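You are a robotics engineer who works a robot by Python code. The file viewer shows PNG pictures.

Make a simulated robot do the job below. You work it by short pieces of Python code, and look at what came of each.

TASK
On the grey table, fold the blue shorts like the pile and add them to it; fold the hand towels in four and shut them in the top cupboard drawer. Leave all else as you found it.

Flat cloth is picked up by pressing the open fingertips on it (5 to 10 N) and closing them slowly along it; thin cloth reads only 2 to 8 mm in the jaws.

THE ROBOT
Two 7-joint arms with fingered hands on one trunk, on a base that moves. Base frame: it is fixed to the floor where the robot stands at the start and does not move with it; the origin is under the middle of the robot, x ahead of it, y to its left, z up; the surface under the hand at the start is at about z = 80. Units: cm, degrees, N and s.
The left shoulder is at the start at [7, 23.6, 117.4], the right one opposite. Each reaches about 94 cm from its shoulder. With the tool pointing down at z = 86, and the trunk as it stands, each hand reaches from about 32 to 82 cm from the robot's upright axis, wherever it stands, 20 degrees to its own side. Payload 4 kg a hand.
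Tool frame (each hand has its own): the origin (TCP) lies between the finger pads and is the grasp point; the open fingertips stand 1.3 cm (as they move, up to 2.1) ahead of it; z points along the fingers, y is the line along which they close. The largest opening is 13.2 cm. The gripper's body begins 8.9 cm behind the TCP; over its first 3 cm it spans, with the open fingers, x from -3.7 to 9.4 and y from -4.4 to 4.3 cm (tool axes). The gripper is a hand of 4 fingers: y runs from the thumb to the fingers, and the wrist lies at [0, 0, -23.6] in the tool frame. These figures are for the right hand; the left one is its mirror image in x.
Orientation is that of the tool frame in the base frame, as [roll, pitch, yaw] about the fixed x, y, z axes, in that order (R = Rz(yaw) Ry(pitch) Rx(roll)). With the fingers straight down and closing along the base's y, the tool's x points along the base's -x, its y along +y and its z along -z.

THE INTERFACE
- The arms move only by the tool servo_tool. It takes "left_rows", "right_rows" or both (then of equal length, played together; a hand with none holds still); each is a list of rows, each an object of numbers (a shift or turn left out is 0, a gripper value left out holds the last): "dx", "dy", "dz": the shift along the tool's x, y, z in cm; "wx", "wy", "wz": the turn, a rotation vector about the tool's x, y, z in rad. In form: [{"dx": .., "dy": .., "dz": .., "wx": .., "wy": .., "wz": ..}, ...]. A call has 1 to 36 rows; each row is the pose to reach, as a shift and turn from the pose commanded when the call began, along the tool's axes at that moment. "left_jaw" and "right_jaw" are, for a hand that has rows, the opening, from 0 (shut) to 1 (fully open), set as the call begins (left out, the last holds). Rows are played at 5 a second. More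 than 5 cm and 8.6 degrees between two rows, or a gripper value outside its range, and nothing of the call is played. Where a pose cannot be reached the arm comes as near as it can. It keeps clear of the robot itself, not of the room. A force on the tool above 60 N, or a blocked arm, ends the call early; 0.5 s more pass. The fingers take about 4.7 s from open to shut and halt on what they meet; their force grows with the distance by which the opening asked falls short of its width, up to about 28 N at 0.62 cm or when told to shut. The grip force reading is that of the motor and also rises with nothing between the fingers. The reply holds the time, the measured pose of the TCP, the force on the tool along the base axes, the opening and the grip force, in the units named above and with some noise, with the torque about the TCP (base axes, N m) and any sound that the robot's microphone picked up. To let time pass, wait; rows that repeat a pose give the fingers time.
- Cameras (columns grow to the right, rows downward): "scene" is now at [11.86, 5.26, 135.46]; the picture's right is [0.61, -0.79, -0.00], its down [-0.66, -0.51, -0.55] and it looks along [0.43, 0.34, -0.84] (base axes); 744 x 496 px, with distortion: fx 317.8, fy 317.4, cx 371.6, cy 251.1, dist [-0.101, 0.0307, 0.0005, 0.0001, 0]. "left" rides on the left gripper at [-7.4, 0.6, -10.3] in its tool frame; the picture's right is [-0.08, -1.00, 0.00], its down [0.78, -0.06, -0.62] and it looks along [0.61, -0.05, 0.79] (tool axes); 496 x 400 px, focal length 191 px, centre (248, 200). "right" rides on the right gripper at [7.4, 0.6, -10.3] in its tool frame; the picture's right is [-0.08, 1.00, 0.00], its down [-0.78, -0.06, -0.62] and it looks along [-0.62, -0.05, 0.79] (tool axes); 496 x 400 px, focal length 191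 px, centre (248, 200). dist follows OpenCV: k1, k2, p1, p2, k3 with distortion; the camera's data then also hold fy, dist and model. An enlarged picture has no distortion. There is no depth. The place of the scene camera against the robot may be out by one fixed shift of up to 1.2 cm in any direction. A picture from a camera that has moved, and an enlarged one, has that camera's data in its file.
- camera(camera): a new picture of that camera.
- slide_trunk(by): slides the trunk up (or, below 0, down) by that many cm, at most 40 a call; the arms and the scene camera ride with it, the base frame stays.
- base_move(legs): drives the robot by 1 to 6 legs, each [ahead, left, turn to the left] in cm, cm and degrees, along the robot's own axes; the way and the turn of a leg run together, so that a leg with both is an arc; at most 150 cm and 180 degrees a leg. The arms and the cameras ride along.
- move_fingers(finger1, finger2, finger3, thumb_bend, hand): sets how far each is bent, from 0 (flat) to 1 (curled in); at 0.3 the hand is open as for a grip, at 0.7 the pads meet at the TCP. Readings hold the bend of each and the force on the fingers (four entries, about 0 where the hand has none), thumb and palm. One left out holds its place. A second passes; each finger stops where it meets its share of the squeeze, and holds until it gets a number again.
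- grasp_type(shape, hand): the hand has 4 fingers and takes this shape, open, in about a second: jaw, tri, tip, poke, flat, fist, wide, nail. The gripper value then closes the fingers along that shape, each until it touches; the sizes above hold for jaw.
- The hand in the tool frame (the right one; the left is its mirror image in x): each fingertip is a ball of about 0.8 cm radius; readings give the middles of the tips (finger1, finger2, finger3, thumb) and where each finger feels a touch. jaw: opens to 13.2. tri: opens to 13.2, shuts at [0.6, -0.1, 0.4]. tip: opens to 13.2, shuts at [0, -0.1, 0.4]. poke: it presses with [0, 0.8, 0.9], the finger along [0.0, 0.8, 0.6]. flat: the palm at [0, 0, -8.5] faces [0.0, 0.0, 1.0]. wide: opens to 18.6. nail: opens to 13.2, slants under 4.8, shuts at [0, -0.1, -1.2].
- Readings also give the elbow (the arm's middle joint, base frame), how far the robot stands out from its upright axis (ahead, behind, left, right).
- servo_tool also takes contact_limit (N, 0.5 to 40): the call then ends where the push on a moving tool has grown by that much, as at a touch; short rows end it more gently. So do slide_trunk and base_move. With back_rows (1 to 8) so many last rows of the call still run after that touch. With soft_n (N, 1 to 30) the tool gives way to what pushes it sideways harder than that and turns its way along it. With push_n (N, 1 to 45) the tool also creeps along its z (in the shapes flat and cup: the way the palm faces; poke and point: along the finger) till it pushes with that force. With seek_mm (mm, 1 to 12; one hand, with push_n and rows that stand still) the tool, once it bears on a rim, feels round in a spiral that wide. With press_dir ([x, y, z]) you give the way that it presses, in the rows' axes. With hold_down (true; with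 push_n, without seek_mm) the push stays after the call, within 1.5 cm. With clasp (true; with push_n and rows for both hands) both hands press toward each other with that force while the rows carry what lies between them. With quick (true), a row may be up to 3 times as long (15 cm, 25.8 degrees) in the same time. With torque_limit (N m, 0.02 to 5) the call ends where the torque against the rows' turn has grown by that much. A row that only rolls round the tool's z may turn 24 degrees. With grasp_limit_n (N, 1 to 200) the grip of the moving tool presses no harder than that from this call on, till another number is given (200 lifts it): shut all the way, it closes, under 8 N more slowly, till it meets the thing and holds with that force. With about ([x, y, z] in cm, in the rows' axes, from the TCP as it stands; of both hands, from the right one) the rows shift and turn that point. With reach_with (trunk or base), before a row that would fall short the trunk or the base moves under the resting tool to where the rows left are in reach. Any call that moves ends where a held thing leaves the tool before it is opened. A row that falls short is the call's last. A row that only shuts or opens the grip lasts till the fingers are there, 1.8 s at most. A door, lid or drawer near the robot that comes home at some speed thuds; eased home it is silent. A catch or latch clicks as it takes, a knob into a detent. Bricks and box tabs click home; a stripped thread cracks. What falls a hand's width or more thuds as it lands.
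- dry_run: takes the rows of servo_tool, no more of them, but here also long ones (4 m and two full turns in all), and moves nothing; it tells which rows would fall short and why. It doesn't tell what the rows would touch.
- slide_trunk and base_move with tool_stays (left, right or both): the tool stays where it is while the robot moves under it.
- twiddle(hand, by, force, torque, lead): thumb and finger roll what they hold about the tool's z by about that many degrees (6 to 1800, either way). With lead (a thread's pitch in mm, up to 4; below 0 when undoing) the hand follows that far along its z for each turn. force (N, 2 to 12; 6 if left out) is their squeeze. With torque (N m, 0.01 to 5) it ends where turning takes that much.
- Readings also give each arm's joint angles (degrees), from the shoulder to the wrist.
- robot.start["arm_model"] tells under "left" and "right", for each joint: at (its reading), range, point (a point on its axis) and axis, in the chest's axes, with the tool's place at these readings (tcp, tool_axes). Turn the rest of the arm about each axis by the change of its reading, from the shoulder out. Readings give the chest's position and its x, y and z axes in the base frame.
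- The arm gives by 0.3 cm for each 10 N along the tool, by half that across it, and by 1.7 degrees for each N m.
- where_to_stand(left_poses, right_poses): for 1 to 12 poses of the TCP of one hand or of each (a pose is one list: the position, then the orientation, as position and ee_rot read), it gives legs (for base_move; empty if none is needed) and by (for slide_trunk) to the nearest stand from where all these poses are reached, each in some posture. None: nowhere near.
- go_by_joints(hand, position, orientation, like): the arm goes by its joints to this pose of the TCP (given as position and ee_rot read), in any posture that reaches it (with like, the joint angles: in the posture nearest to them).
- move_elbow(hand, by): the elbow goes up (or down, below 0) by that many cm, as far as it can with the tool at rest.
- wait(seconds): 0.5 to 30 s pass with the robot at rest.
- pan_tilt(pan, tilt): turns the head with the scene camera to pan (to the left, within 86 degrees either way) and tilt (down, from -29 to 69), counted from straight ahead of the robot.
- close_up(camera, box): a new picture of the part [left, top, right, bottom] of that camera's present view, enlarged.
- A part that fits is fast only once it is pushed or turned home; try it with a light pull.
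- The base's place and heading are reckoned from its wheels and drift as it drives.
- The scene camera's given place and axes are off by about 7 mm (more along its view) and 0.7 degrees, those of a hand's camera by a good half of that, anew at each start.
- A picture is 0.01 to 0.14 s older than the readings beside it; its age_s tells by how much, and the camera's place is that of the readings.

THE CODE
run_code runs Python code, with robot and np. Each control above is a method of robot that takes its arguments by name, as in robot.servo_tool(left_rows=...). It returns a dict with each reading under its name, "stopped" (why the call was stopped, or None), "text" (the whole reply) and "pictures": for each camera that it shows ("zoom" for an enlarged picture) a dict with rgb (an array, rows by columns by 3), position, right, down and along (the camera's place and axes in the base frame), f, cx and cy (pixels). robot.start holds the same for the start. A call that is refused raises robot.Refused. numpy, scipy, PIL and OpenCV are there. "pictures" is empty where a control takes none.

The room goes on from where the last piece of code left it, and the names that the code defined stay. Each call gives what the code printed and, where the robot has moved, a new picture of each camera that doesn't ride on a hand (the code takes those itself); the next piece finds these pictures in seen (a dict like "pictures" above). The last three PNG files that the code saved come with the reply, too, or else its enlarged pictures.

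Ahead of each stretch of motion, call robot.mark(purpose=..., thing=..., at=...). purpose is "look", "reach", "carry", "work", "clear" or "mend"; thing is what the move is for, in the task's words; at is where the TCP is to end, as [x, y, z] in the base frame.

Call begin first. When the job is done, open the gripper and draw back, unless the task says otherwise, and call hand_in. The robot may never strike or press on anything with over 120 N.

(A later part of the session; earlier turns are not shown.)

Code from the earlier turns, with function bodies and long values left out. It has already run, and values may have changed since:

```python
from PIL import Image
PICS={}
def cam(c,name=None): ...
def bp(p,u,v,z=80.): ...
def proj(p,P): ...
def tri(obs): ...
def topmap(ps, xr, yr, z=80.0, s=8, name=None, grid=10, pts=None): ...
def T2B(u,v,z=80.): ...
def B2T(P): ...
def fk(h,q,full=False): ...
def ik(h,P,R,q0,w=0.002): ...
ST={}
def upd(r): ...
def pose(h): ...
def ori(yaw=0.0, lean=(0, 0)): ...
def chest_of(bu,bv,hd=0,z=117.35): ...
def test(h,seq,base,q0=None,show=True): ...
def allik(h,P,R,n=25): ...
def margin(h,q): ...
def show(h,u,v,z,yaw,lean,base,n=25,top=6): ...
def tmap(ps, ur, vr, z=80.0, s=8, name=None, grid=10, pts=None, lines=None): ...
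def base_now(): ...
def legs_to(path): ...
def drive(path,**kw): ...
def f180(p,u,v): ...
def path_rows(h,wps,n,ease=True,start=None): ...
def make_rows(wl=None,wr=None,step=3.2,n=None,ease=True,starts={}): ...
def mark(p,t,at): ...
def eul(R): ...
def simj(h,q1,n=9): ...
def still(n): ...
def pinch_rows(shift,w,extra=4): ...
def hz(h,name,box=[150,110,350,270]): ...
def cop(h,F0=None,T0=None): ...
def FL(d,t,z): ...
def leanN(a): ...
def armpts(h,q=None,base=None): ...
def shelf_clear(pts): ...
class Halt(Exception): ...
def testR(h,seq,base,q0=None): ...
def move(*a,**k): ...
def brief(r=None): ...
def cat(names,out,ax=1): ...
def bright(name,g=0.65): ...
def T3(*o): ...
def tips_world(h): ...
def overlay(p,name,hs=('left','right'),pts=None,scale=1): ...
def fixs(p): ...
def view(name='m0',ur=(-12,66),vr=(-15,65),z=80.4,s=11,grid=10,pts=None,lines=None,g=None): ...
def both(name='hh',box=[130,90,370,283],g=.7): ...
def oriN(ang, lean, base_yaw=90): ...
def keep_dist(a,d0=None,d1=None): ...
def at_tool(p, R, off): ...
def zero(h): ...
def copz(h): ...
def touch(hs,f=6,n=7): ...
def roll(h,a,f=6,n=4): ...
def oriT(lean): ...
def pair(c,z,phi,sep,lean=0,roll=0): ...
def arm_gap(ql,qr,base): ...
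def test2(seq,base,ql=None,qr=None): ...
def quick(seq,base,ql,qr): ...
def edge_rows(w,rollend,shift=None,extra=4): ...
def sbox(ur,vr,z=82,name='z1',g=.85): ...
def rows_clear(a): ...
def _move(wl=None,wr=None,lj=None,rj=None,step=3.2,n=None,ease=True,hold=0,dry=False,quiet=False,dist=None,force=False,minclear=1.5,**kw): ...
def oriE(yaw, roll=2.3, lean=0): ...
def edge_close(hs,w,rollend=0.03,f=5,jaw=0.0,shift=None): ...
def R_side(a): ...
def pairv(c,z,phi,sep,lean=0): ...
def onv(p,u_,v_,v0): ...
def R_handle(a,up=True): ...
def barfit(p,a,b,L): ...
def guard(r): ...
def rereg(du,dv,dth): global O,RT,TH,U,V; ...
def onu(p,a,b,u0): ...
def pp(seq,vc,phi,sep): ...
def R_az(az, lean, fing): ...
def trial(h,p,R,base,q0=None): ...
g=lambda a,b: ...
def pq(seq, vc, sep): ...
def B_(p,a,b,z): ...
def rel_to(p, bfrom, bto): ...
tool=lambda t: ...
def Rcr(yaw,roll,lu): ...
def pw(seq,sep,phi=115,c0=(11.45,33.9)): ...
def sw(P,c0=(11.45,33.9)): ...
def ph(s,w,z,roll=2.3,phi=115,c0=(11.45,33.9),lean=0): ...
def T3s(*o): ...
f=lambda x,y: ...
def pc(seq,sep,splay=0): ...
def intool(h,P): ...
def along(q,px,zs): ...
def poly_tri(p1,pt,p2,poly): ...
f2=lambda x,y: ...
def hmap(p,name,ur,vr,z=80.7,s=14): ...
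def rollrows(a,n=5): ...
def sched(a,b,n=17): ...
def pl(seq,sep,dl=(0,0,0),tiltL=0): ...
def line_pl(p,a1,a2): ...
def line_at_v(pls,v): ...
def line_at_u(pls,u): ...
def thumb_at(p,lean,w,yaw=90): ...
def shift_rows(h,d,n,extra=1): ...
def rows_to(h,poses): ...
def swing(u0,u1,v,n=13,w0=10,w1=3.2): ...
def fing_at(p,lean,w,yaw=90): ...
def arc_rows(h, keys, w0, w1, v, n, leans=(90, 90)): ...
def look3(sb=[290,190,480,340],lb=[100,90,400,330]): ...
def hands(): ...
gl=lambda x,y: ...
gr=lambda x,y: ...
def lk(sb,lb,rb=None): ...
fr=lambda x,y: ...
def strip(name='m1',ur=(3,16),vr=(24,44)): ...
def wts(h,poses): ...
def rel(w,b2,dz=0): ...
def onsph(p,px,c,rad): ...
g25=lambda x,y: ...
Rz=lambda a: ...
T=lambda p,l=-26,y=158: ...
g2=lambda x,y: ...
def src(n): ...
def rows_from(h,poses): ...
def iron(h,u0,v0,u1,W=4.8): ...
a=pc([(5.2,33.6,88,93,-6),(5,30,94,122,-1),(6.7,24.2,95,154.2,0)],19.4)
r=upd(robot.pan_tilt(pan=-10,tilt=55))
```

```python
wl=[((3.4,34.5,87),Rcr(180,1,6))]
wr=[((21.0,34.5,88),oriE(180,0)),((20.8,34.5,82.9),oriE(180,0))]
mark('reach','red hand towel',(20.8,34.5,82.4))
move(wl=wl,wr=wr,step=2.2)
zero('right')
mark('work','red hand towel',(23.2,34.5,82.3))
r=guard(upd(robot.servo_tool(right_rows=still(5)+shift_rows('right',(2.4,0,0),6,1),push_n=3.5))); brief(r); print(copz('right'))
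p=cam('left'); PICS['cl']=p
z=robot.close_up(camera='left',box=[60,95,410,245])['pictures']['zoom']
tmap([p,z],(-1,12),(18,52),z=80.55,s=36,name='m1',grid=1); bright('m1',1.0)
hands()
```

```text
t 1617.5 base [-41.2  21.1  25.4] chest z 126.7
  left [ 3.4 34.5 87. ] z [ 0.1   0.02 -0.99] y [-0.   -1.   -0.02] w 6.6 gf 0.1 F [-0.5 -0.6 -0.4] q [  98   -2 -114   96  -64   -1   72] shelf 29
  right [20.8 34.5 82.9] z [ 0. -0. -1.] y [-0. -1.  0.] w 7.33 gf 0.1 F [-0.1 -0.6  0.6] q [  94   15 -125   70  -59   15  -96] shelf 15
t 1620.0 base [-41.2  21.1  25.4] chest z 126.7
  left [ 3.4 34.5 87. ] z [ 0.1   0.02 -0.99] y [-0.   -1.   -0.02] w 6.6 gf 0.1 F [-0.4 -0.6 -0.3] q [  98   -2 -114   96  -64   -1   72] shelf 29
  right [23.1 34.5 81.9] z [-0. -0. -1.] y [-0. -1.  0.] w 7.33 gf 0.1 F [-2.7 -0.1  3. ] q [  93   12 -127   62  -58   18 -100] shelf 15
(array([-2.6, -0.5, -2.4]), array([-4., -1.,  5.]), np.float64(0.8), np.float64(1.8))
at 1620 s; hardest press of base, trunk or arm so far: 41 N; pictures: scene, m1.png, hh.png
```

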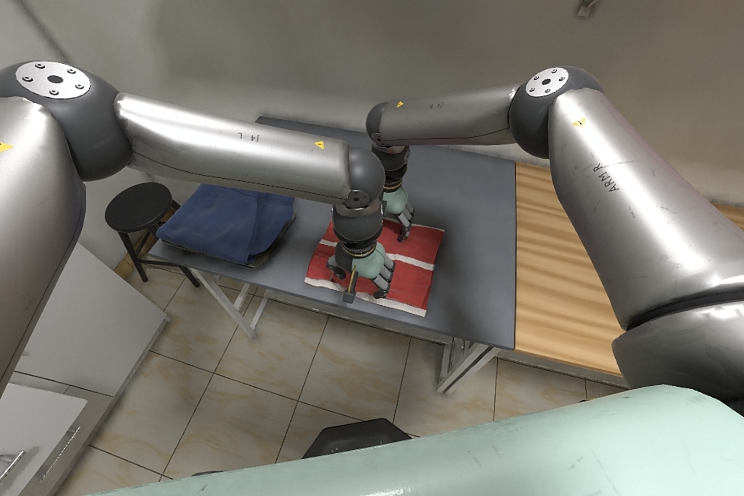

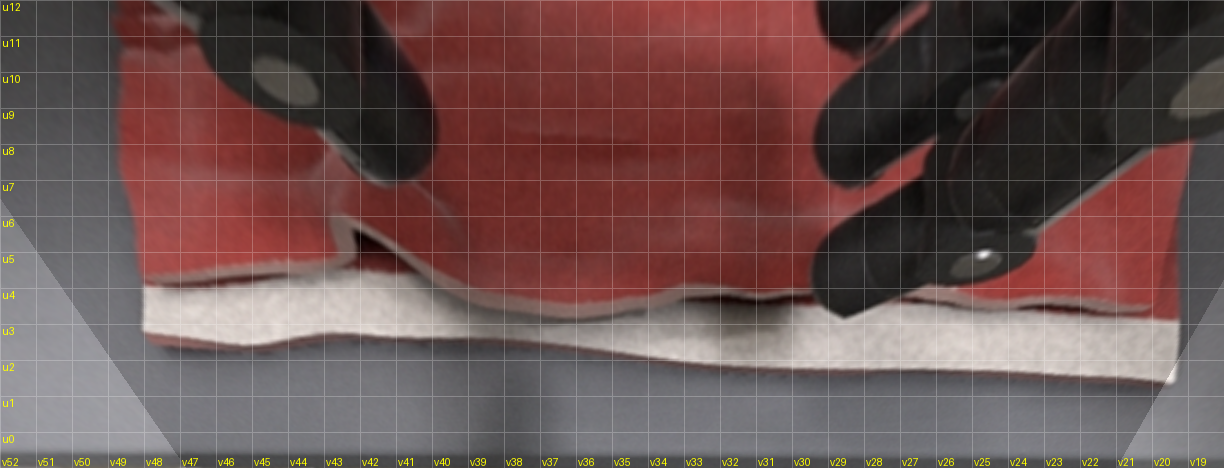

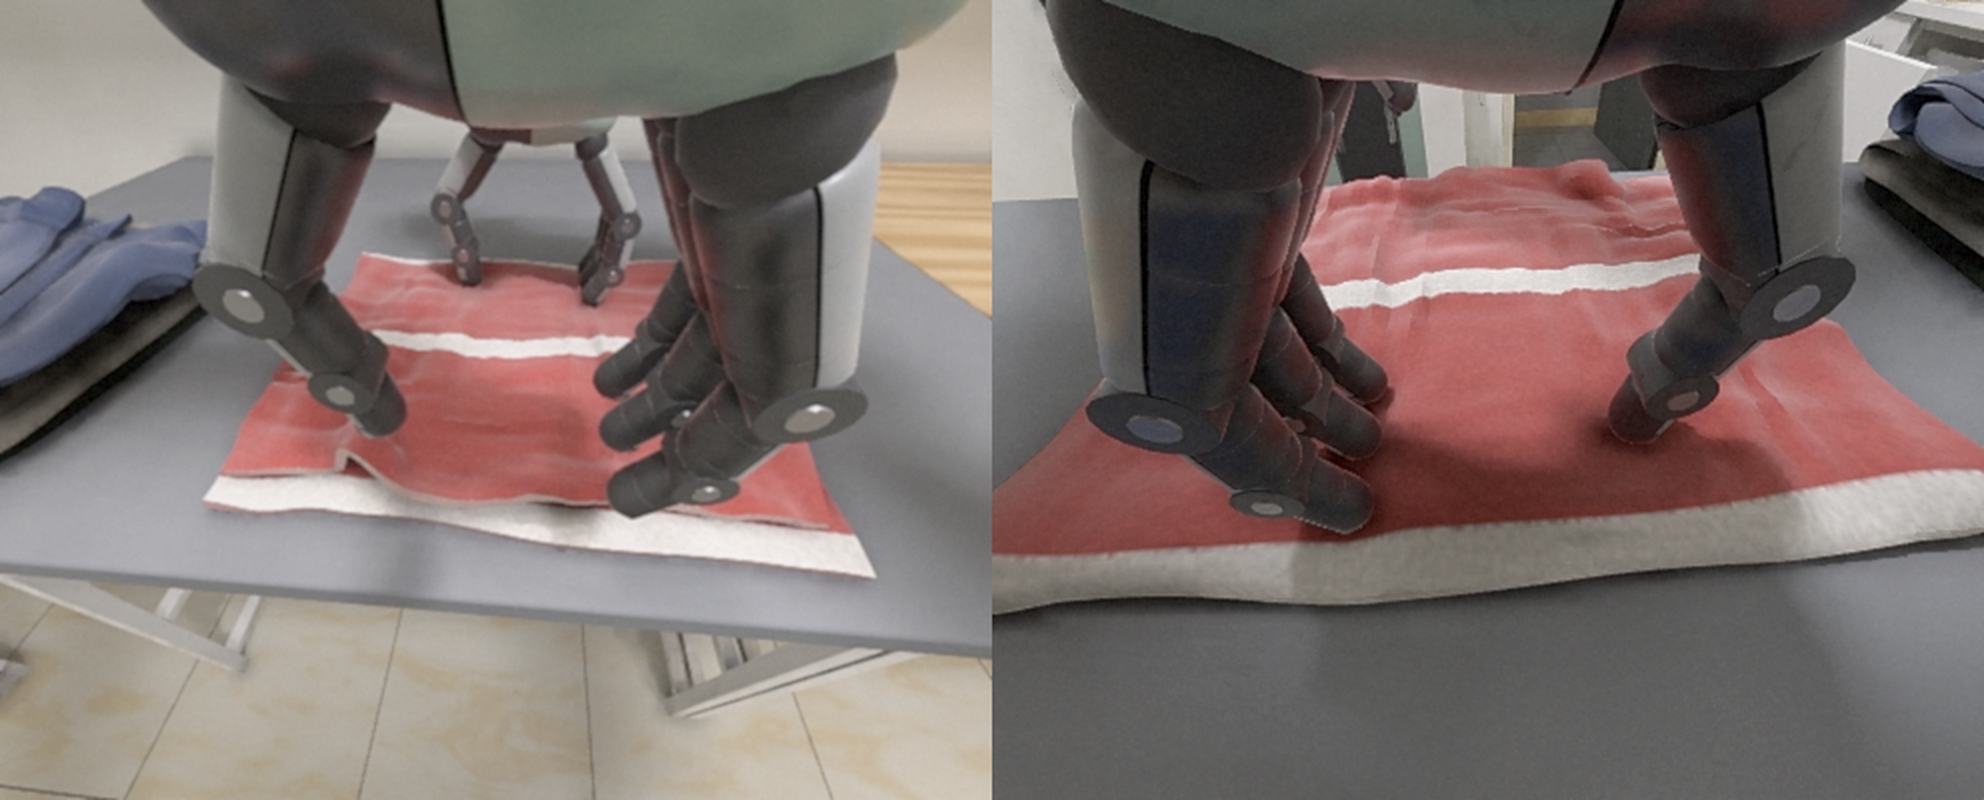

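```python
mark('work','red hand towel',(24.7,34.5,81.9))
r=guard(upd(robot.servo_tool(right_rows=still(1)+shift_rows('right',(1.6,0,0),5,1),push_n=3.5))); brief(r); print(copz('right'))
def strip2():
    p=cam('left'); PICS['cl']=p
    z=robot.close_up(camera='left',box=[60,95,410,245])['pictures']['zoom']
    tmap([p,z],(-1,12),(18,52),z=80.55,s=36,name='m1',grid=1); bright('m1',1.0)
strip2(); hands()
```

```text
t 1621.9 base [-41.2  21.1  25.4] chest z 126.7
  left [ 3.4 34.5 87. ] z [ 0.1   0.02 -0.99] y [-0.   -1.   -0.02] w 6.6 gf 0.1 F [-0.4 -0.6 -0.4] q [  98   -2 -114   96  -64   -1   72] shelf 29
  right [24.8 34.6 82. ] z [ 0.   -0.01 -1.  ] y [-0.   -1.    0.01] w 7.59 gf 0.1 F [-2.3  0.6  4.2] q [  92   10 -128   57  -58   21 -103] shelf 15
(array([-2.2, -1.2, -3.6]), array([-5.,  3.,  2.]), np.float64(1.7), np.float64(1.9))
at 1622 s; hardest press of base, trunk or arm so far: 41 N; pictures: scene, m1.png, hh.png
```

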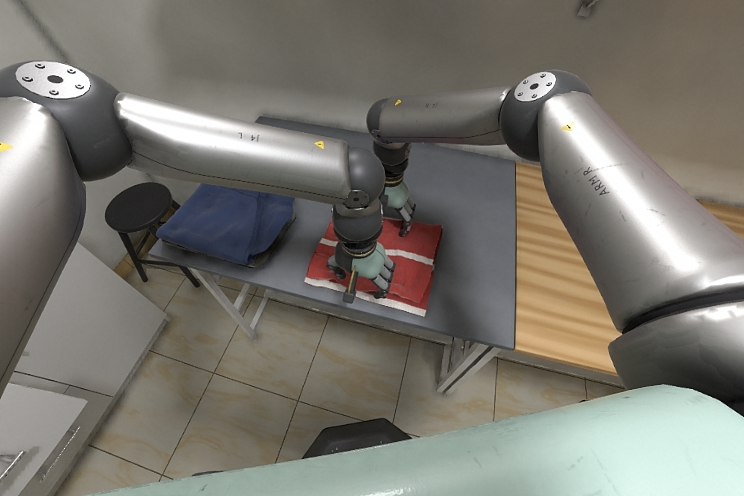

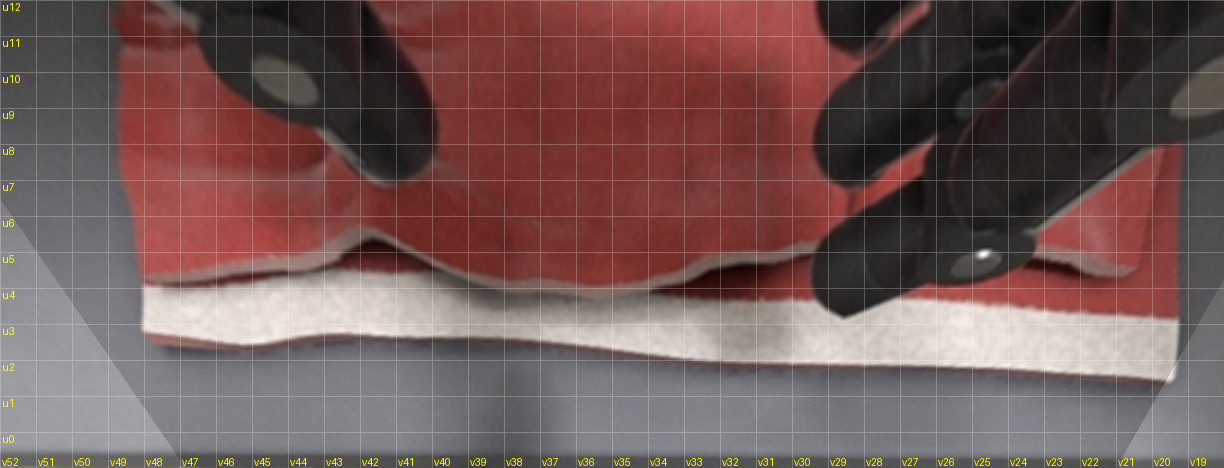

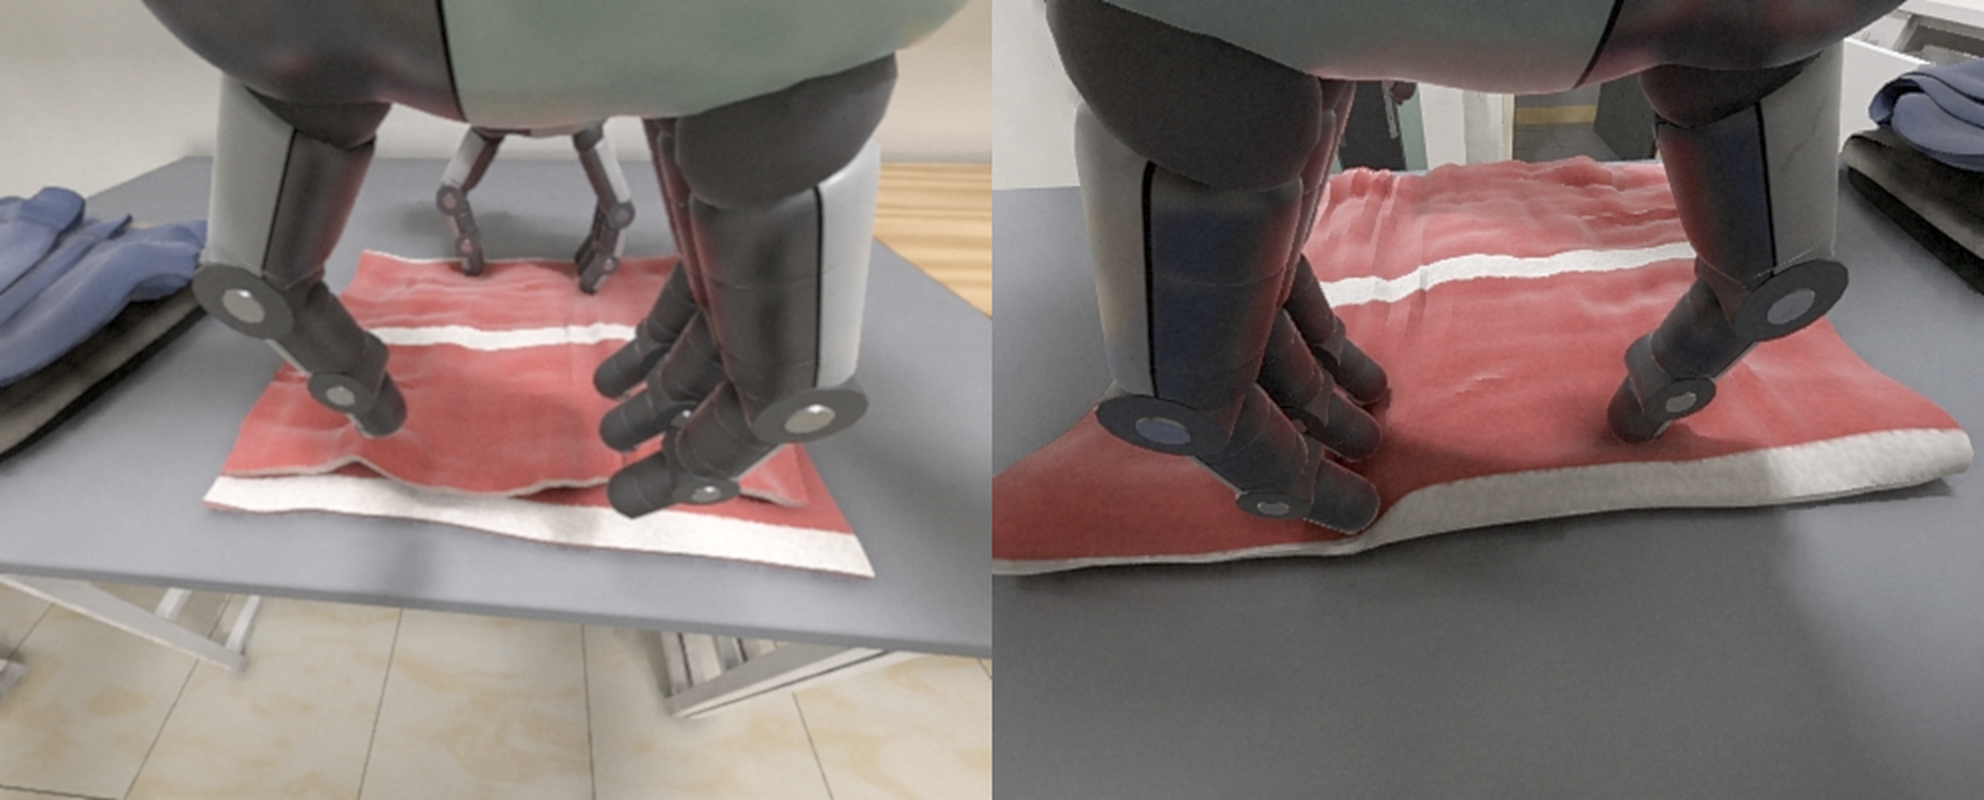

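```python
rows=[dict(wx=-0.11*min(1,(i+1)/3),dx=1.4*float(0.5-0.5*np.cos(np.pi*np.clip((i-3)/5,0,1)))) for i in range(10)]
mark('work','red hand towel',(26.2,34.5,82.4))
r=guard(upd(robot.servo_tool(right_rows=rows,push_n=2.5,about=[0,-4.6,1.2]))); brief(r); print(copz('right'))
strip2(); hands()
```

```text
t 1624.2 base [-41.2  21.1  25.4] chest z 126.7
  left [ 3.4 34.5 87. ] z [ 0.1   0.02 -0.99] y [-0.   -1.   -0.02] w 6.6 gf 0.1 F [-0.5 -0.6 -0.2] q [  98   -2 -114   96  -64   -1   72] shelf 29
  right [26.2 34.8 82.2] z [ 0.   -0.11 -0.99] y [ 0.   -0.99  0.11] w 5.78 gf 0.9 F [-1.9 -0.8  2.6] q [  90    1 -135   42  -62   30 -107] shelf 16
(array([-1.8,  0.4, -2. ]), array([10.,  2., -7.]), np.float64(2.3), np.float64(-5.4))
at 1624 s; hardest press of base, trunk or arm so far: 41 N; pictures: scene, m1.png, hh.png
```

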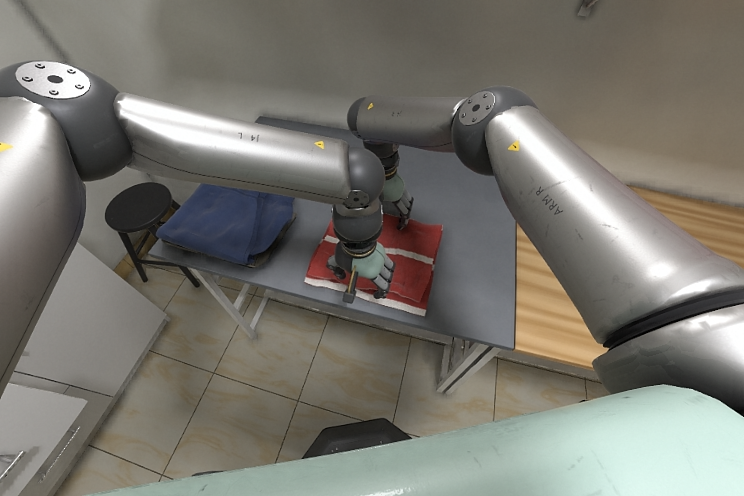

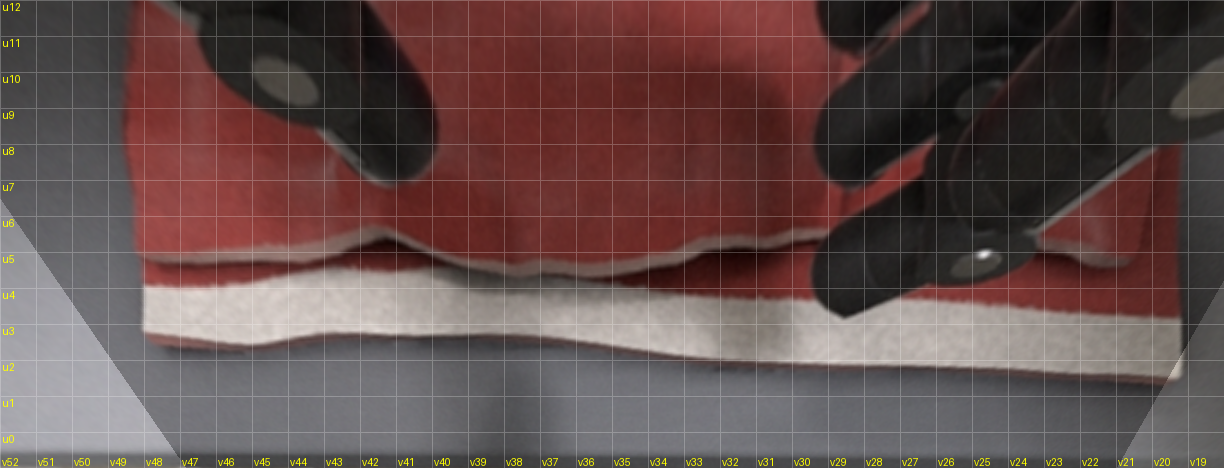

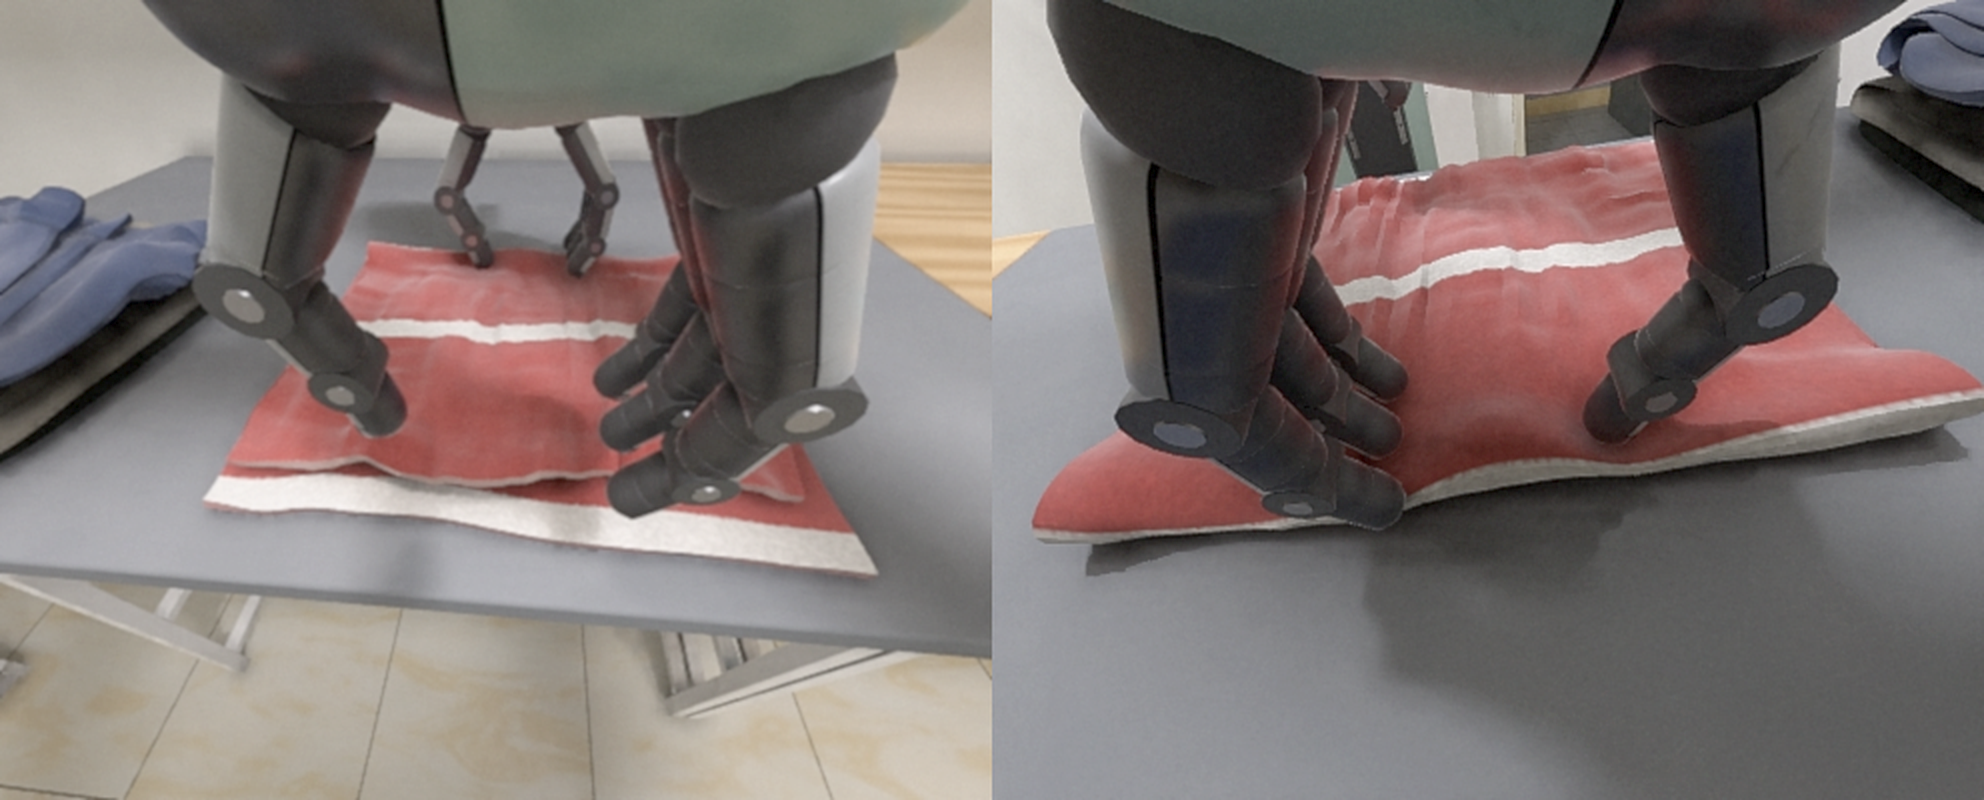

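```python
mark('reach','red hand towel',(3.5,34.4,82))
move(wl=[((3.5,34.4,85),Rcr(180,0,6)),((3.5,34.4,83.6),Rcr(180,0,6)),((3.5,34.4,82.6),Rcr(180,0,6))],
     wr=[((26.0,34.7,84.0),oriE(180,-4)),((24.9,34.4,84.0),oriE(180,-1)),((24.6,34.4,82.7),oriE(180,-1))],step=0.7,rj=0.56)
print(ST['left_fingertips'],ST['right_fingertips'])
strip(ur=(-1,11),vr=(24,44)); hands()
```

```text
t 1626.7 base [-41.2  21.1  25.4] chest z 126.5
  left [ 3.5 34.4 82.6] z [ 0.11  0.   -0.99] y [ 0. -1. -0.] w 6.6 gf 0.1 F [-0.3 -0.3 -0.2] q [  94   -2 -118   93  -60   -4   70] shelf 30
  right [24.7 34.3 82.6] z [-0.   -0.02 -1.  ] y [-0.   -1.    0.02] w 7.19 gf 0.0 F [-0.1 -0.6  0.7] q [  92   11 -125   56  -62   19 -105] shelf 15
[[-2.25, 4.1, 0.5], [0.0, 4.06, 0.59], [2.36, 3.96, 0.59], [0.02, -4.33, 0.39]] [[2.24, 4.51, 0.52], [-0.03, 4.39, 0.45], [-2.35, 4.43, 0.47], [0.06, -4.57, 0.3]]
at 1627 s; hardest press of base, trunk or arm so far: 41 N; pictures: scene, m1.png, hh.png
```

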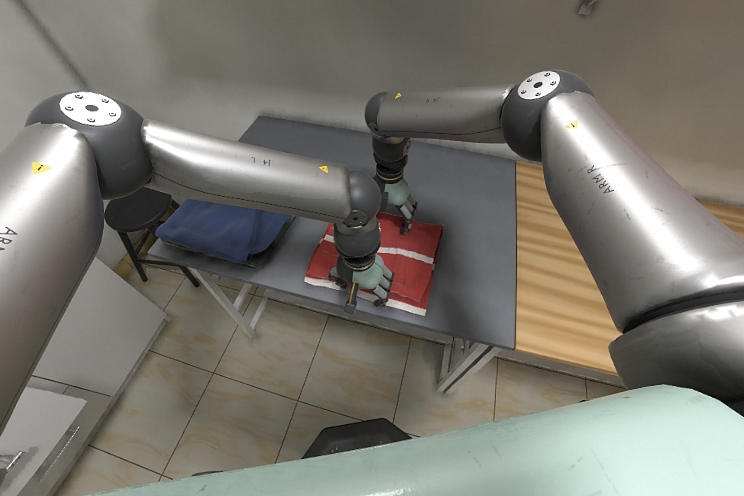

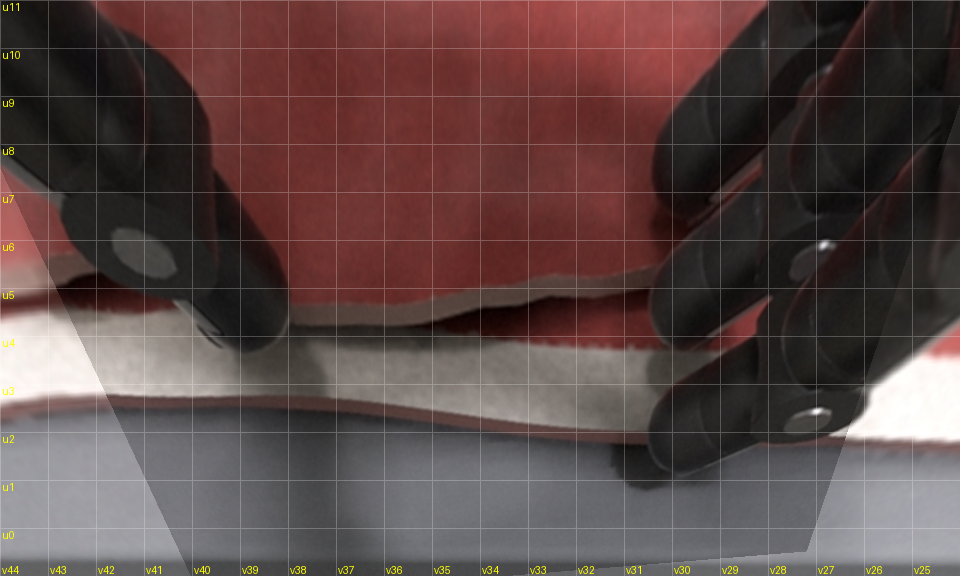

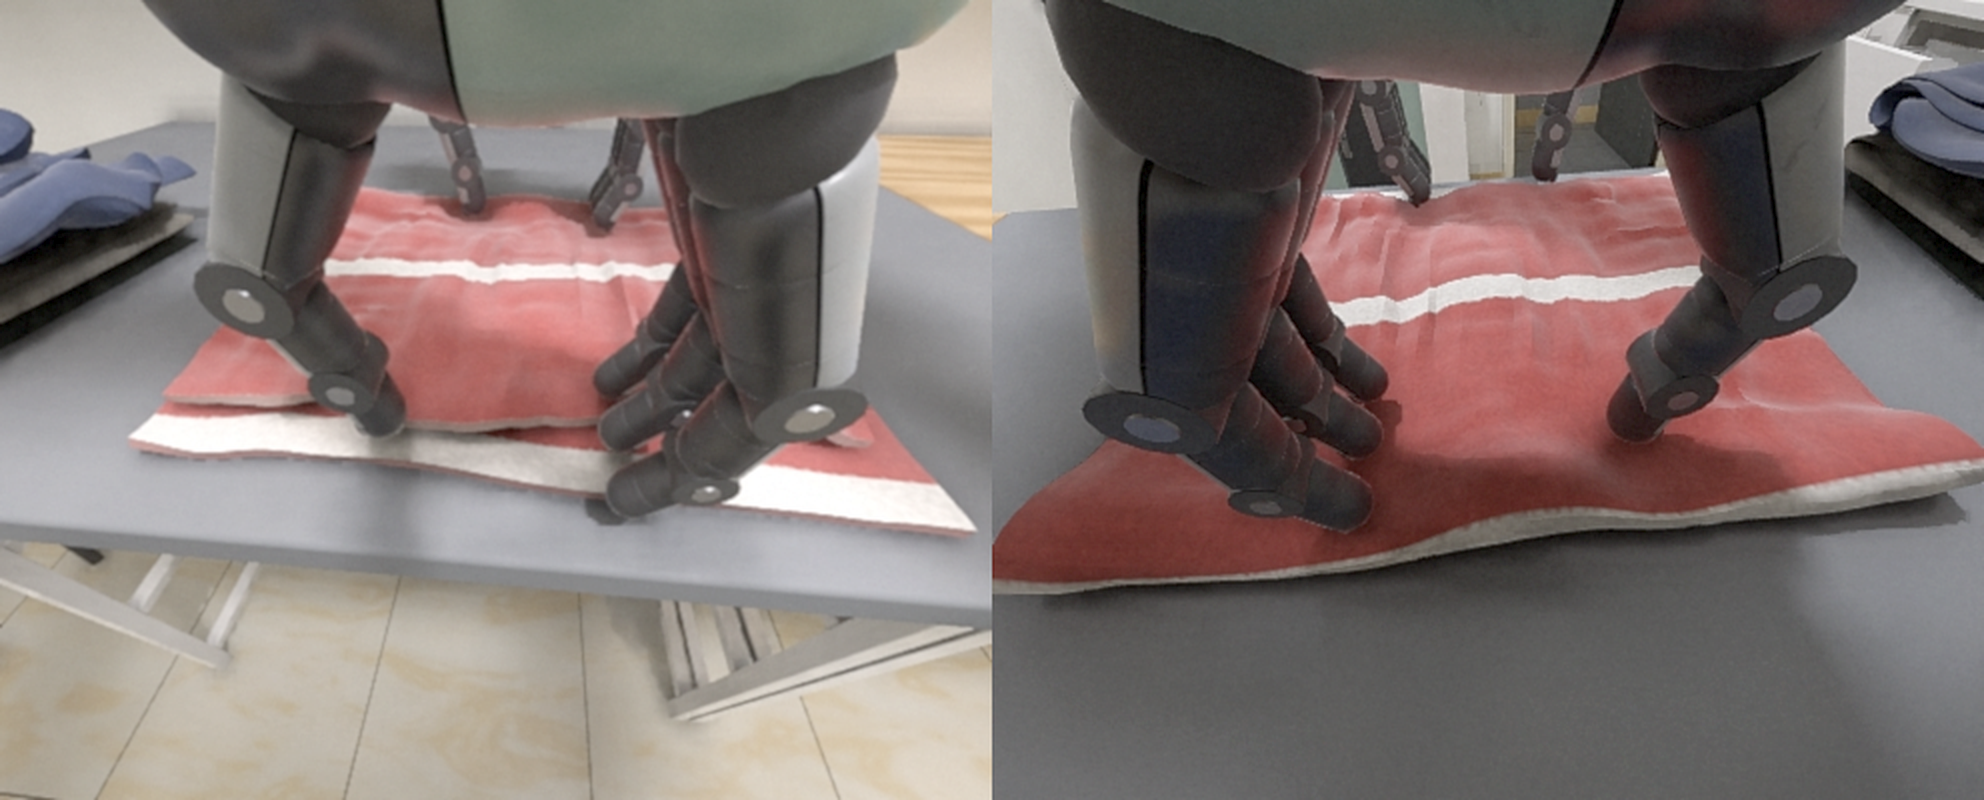

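```python
move(wl=[((3.38,34.4,81.9),Rcr(180.5,0,6))],wr=[((24.6,34.4,82.15),oriE(180,-1))],step=0.6,quiet=True)
touch(['left','right'],5,6)
strip(ur=(-1,11),vr=(24,44)); both('hh',box=[120,100,380,310])
```

```text
t 1629.3 base [-41.2  21.1  25.4] chest z 126.5
  left [ 3.5 34.4 81.8] z [ 0.11 -0.01 -0.99] y [ 0.01 -1.    0.01] w 6.57 gf 0.1 F [-1.1  0.5  4.4] q [  93   -2 -118   93  -59   -4   70] shelf 31
  right [24.6 34.4 81.8] z [-0.   -0.02 -1.  ] y [-0.   -1.    0.02] w 7.39 gf 0.1 F [-1.  -1.   5.3] q [  91   11 -125   56  -61   19 -105] shelf 15
   | left_touch: [[-2.72, 4.16, 1.34], -, -, -]
left cop (array([-0.5, -1.4, -3.6]), array([-11.,   3.,   1.]), np.float64(0.9), np.float64(3.5)) [[-2.25, 4.1, 0.5], [0.04, 4.12, 0.49], [2.28, 4.04, 0.5], [0.01, -4.23, 0.35]]
right cop (array([-0.9,  0.4, -4.5]), array([1., 1., 0.]), np.float64(0.5), np.float64(-0.3)) [[2.35, 4.51, 0.55], [-0.01, 4.52, 0.57], [-2.25, 4.52, 0.52], [-0.03, -4.59, 0.39]]
at 1629 s; hardest press of base, trunk or arm so far: 41 N; pictures: scene, m1.png, hh.png
```

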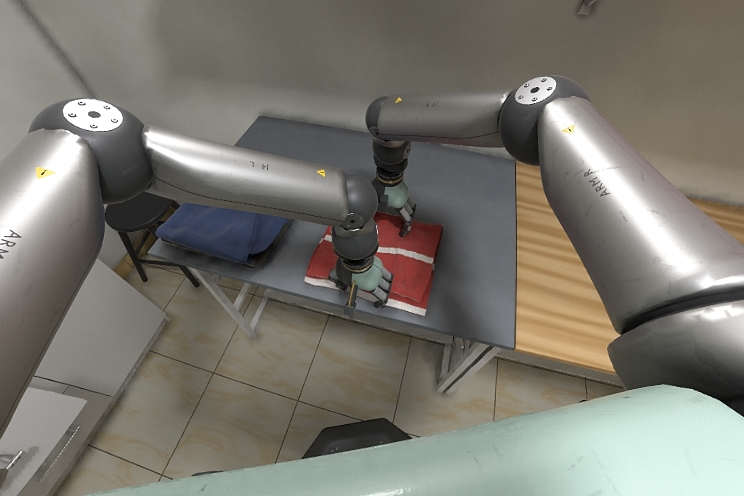

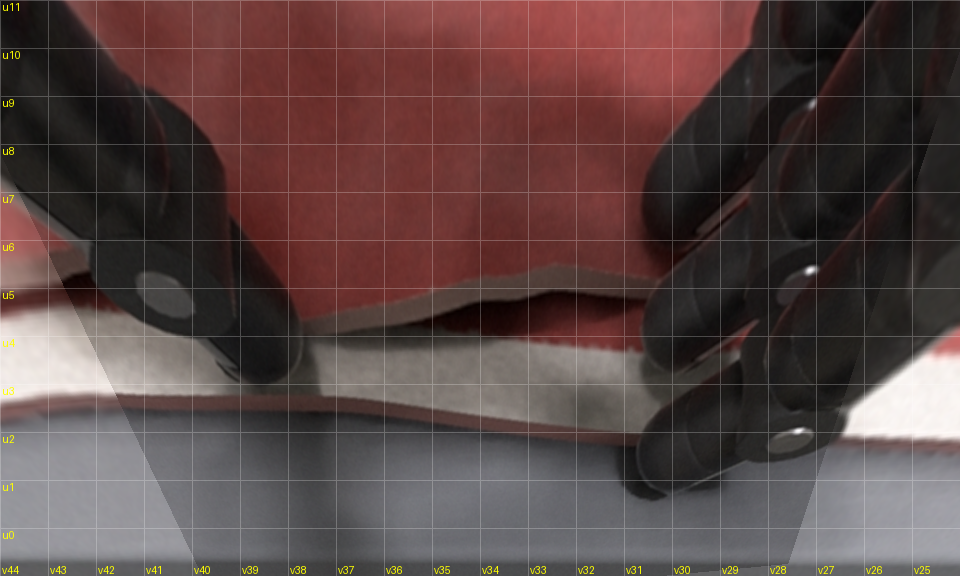

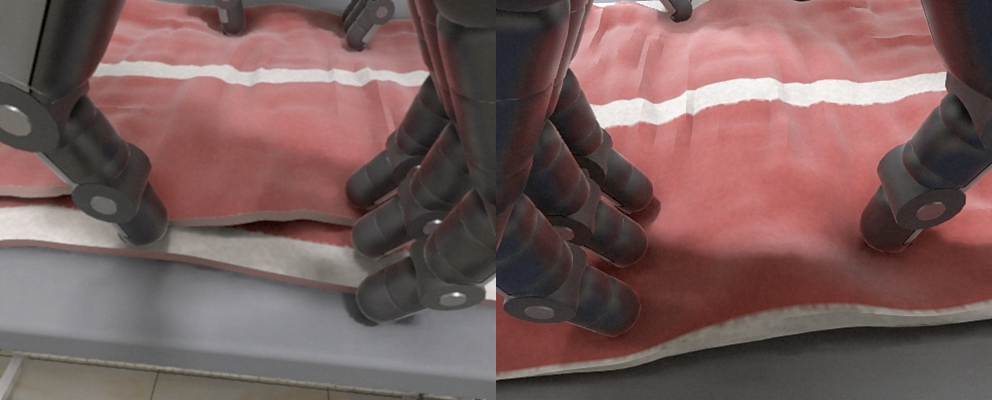

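```python
r=guard(upd(robot.servo_tool(left_rows=[dict(wx=-0.026*min(1,(i+1)/2)) for i in range(5)],push_n=5))); brief(r); print(copz('left'))
strip(ur=(-1,11),vr=(24,44))
```

```text
t 1630.8 base [-41.2  21.1  25.4] chest z 126.5
  left [ 3.5 34.4 81.8] z [ 0.11 -0.03 -0.99] y [ 0.01 -1.    0.03] w 6.63 gf 0.0 F [-1.6  0.   5.6] q [  93   -1 -118   93  -58   -4   69] shelf 31
  right [24.6 34.4 81.8] z [-0.   -0.02 -1.  ] y [-0.   -1.    0.02] w 7.56 gf 0.1 F [-0.3 -0.4  4.8] q [  91   11 -125   55  -61   19 -105] shelf 15
(array([-0.8, -0.8, -4.8]), array([15.,  7., -1.]), np.float64(1.7), np.float64(-2.8))
at 1631 s; hardest press of base, trunk or arm so far: 41 N; pictures: scene, m1.png
```

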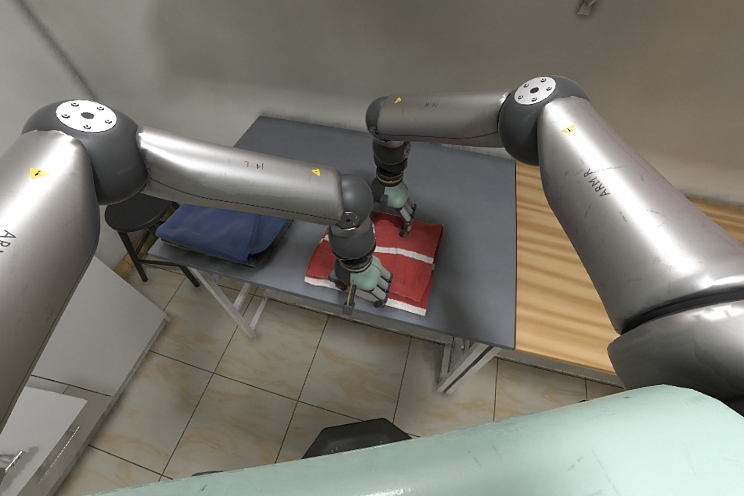

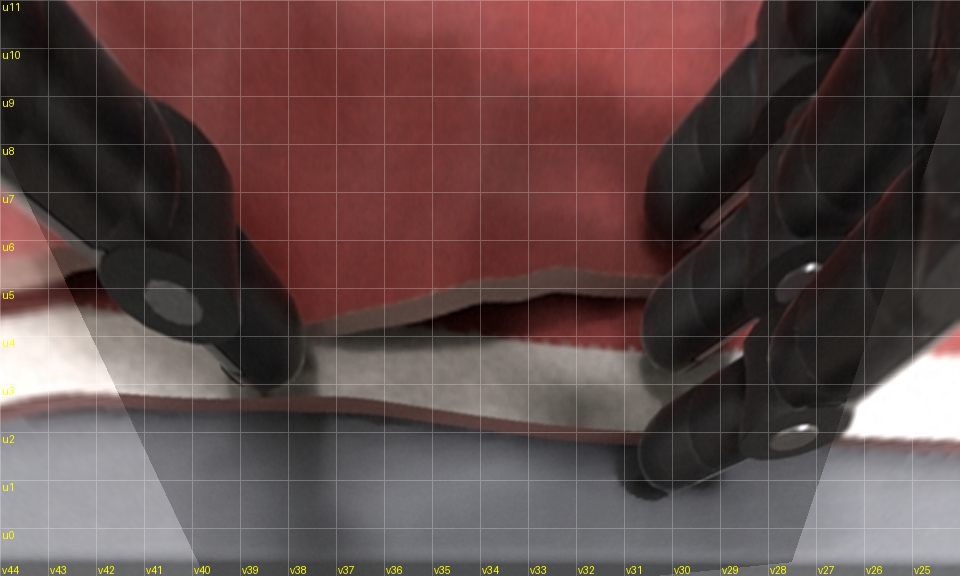

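```python
lr=[dict(wx=0.006*min(1,(i+1)/2),wy=0.035*min(1,(i+1)/2)) for i in range(19)]
mark('work','red hand towel',(14,34.4,81.8))
r=guard(upd(robot.servo_tool(left_rows=lr,right_rows=rollrows(-0.002,19),left_jaw=0.0,right_jaw=0.0,push_n=5.5))); brief(r)
print(ST['left_fingertips'],ST['right_fingertips'])
hands()
```

```text
t 1635.1 base [-41.2  21.1  25.4] chest z 126.4
  left [ 3.5 34.1 82. ] z [ 0.14 -0.03 -0.99] y [ 0.01 -1.    0.03] w 0.3 gf 0.1 F [ 0.  -5.1  8.3] q [  93    0 -118   95  -57   -7   70] shelf 31
  right [24.6 34.3 82. ] z [-0.   -0.02 -1.  ] y [-0.01 -1.    0.02] w 0.89 gf 0.1 F [-0.9 -3.1  6.3] q [  91   11 -125   55  -62   19 -105] shelf 15
   | left_touch: [[-2.79, 0.86, 1.65], -, -, -]
[[-2.33, 1.02, 0.74], [0.0, 0.92, 0.61], [2.28, 0.17, 0.66], [-0.09, -1.68, 0.4]] [[2.3, 0.91, 0.69], [-0.02, 0.94, 0.49], [-2.37, 0.28, 0.59], [-0.01, -2.28, 0.4]]
at 1636 s; hardest press of base, trunk or arm so far: 41 N; pictures: scene, hh.png
```

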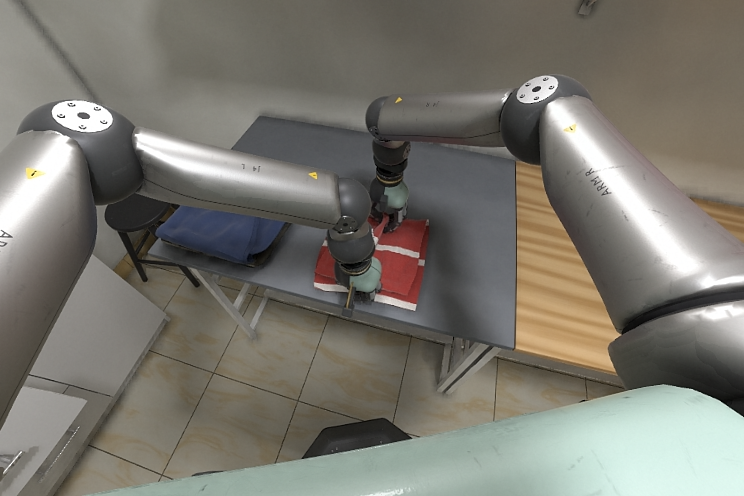

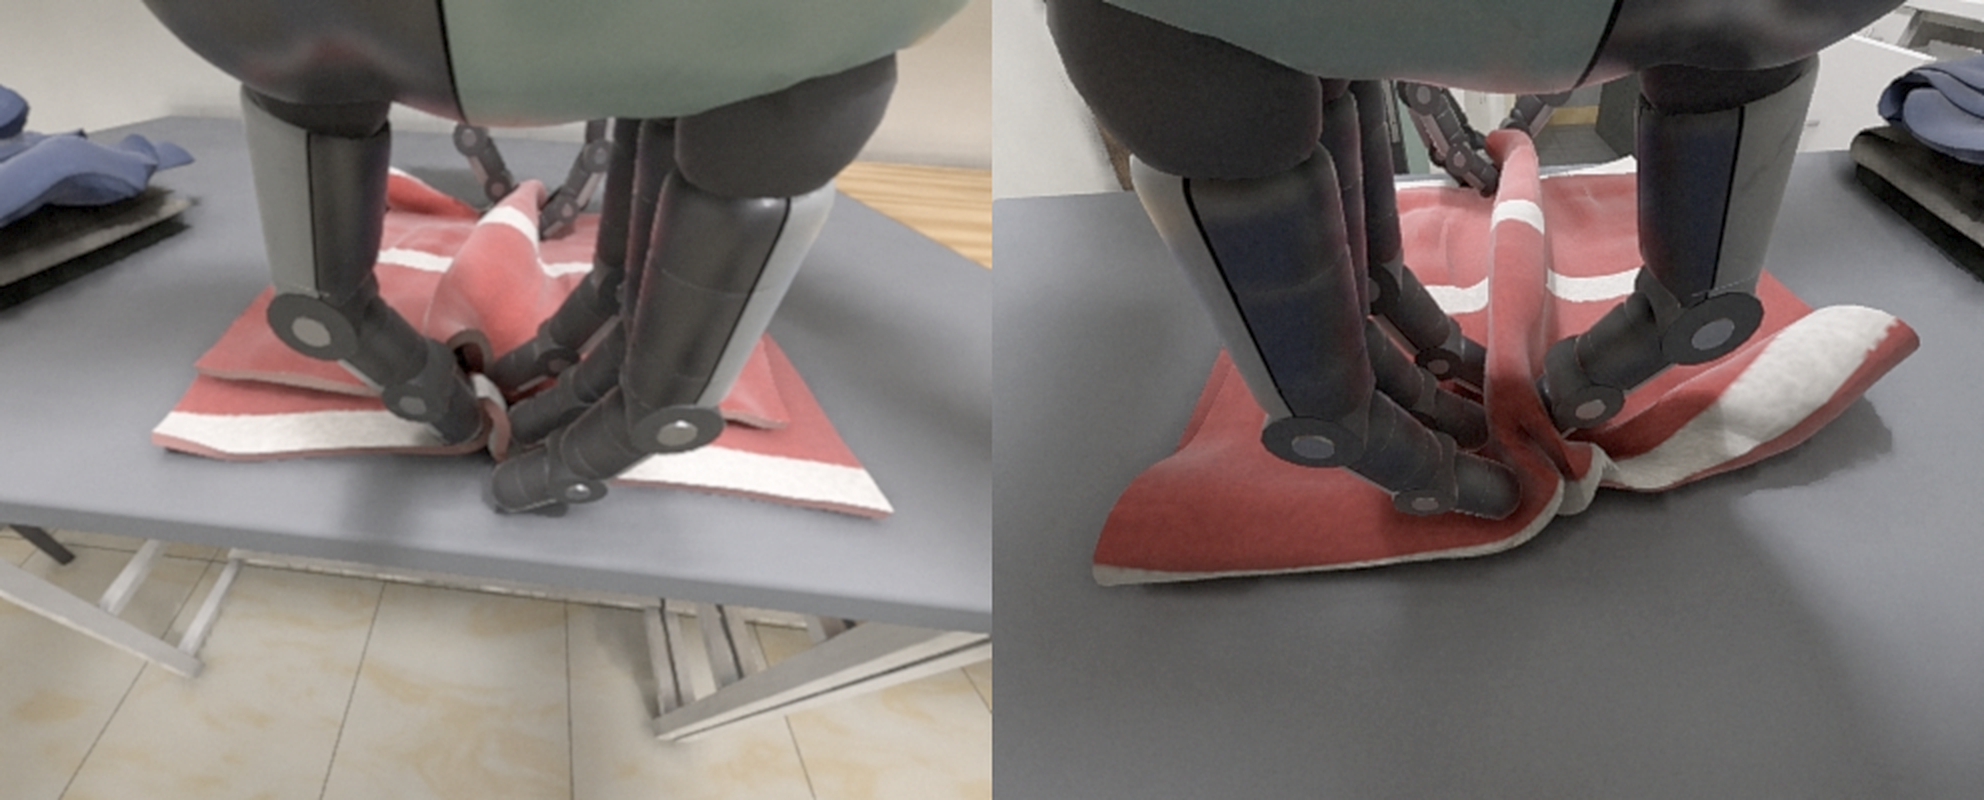

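```python
r=guard(upd(robot.servo_tool(left_rows=still(5),right_rows=still(5),left_jaw=0.0,right_jaw=0.0,push_n=3))); brief(r)
print(ST['left_fingertips'],ST['right_fingertips'])
both('hh',box=[120,100,380,310]); Image.open('hh.png').resize((1984,800),Image.LANCZOS).save('hh.png')
```

```text
t 1637.5 base [-41.2  21.1  25.4] chest z 126.5
  left [ 3.5 34.4 81.8] z [ 0.15 -0.03 -0.99] y [ 0.01 -1.    0.03] w 0.0 gf 28.8 F [ 1.7 -0.7  3.6] q [  93    0 -118   95  -57   -7   70] shelf 31
  right [24.5 34.4 81.9] z [-0.   -0.02 -1.  ] y [-0.   -1.    0.02] w 0.49 gf 27.9 F [-1.5 -2.3  3.4] q [  91   11 -125   56  -61   19 -105] shelf 15
[[-2.29, -1.03, -0.13], [0.0, 0.92, 0.61], [2.35, -0.2, 0.37], [-0.03, -1.03, 0.16]] [[2.21, 0.14, 0.29], [-0.02, 0.94, 0.49], [-2.22, -0.01, 0.46], [-0.08, -1.32, 0.25]]
at 1638 s; hardest press of base, trunk or arm so far: 41 N; pictures: scene, hh.png
```

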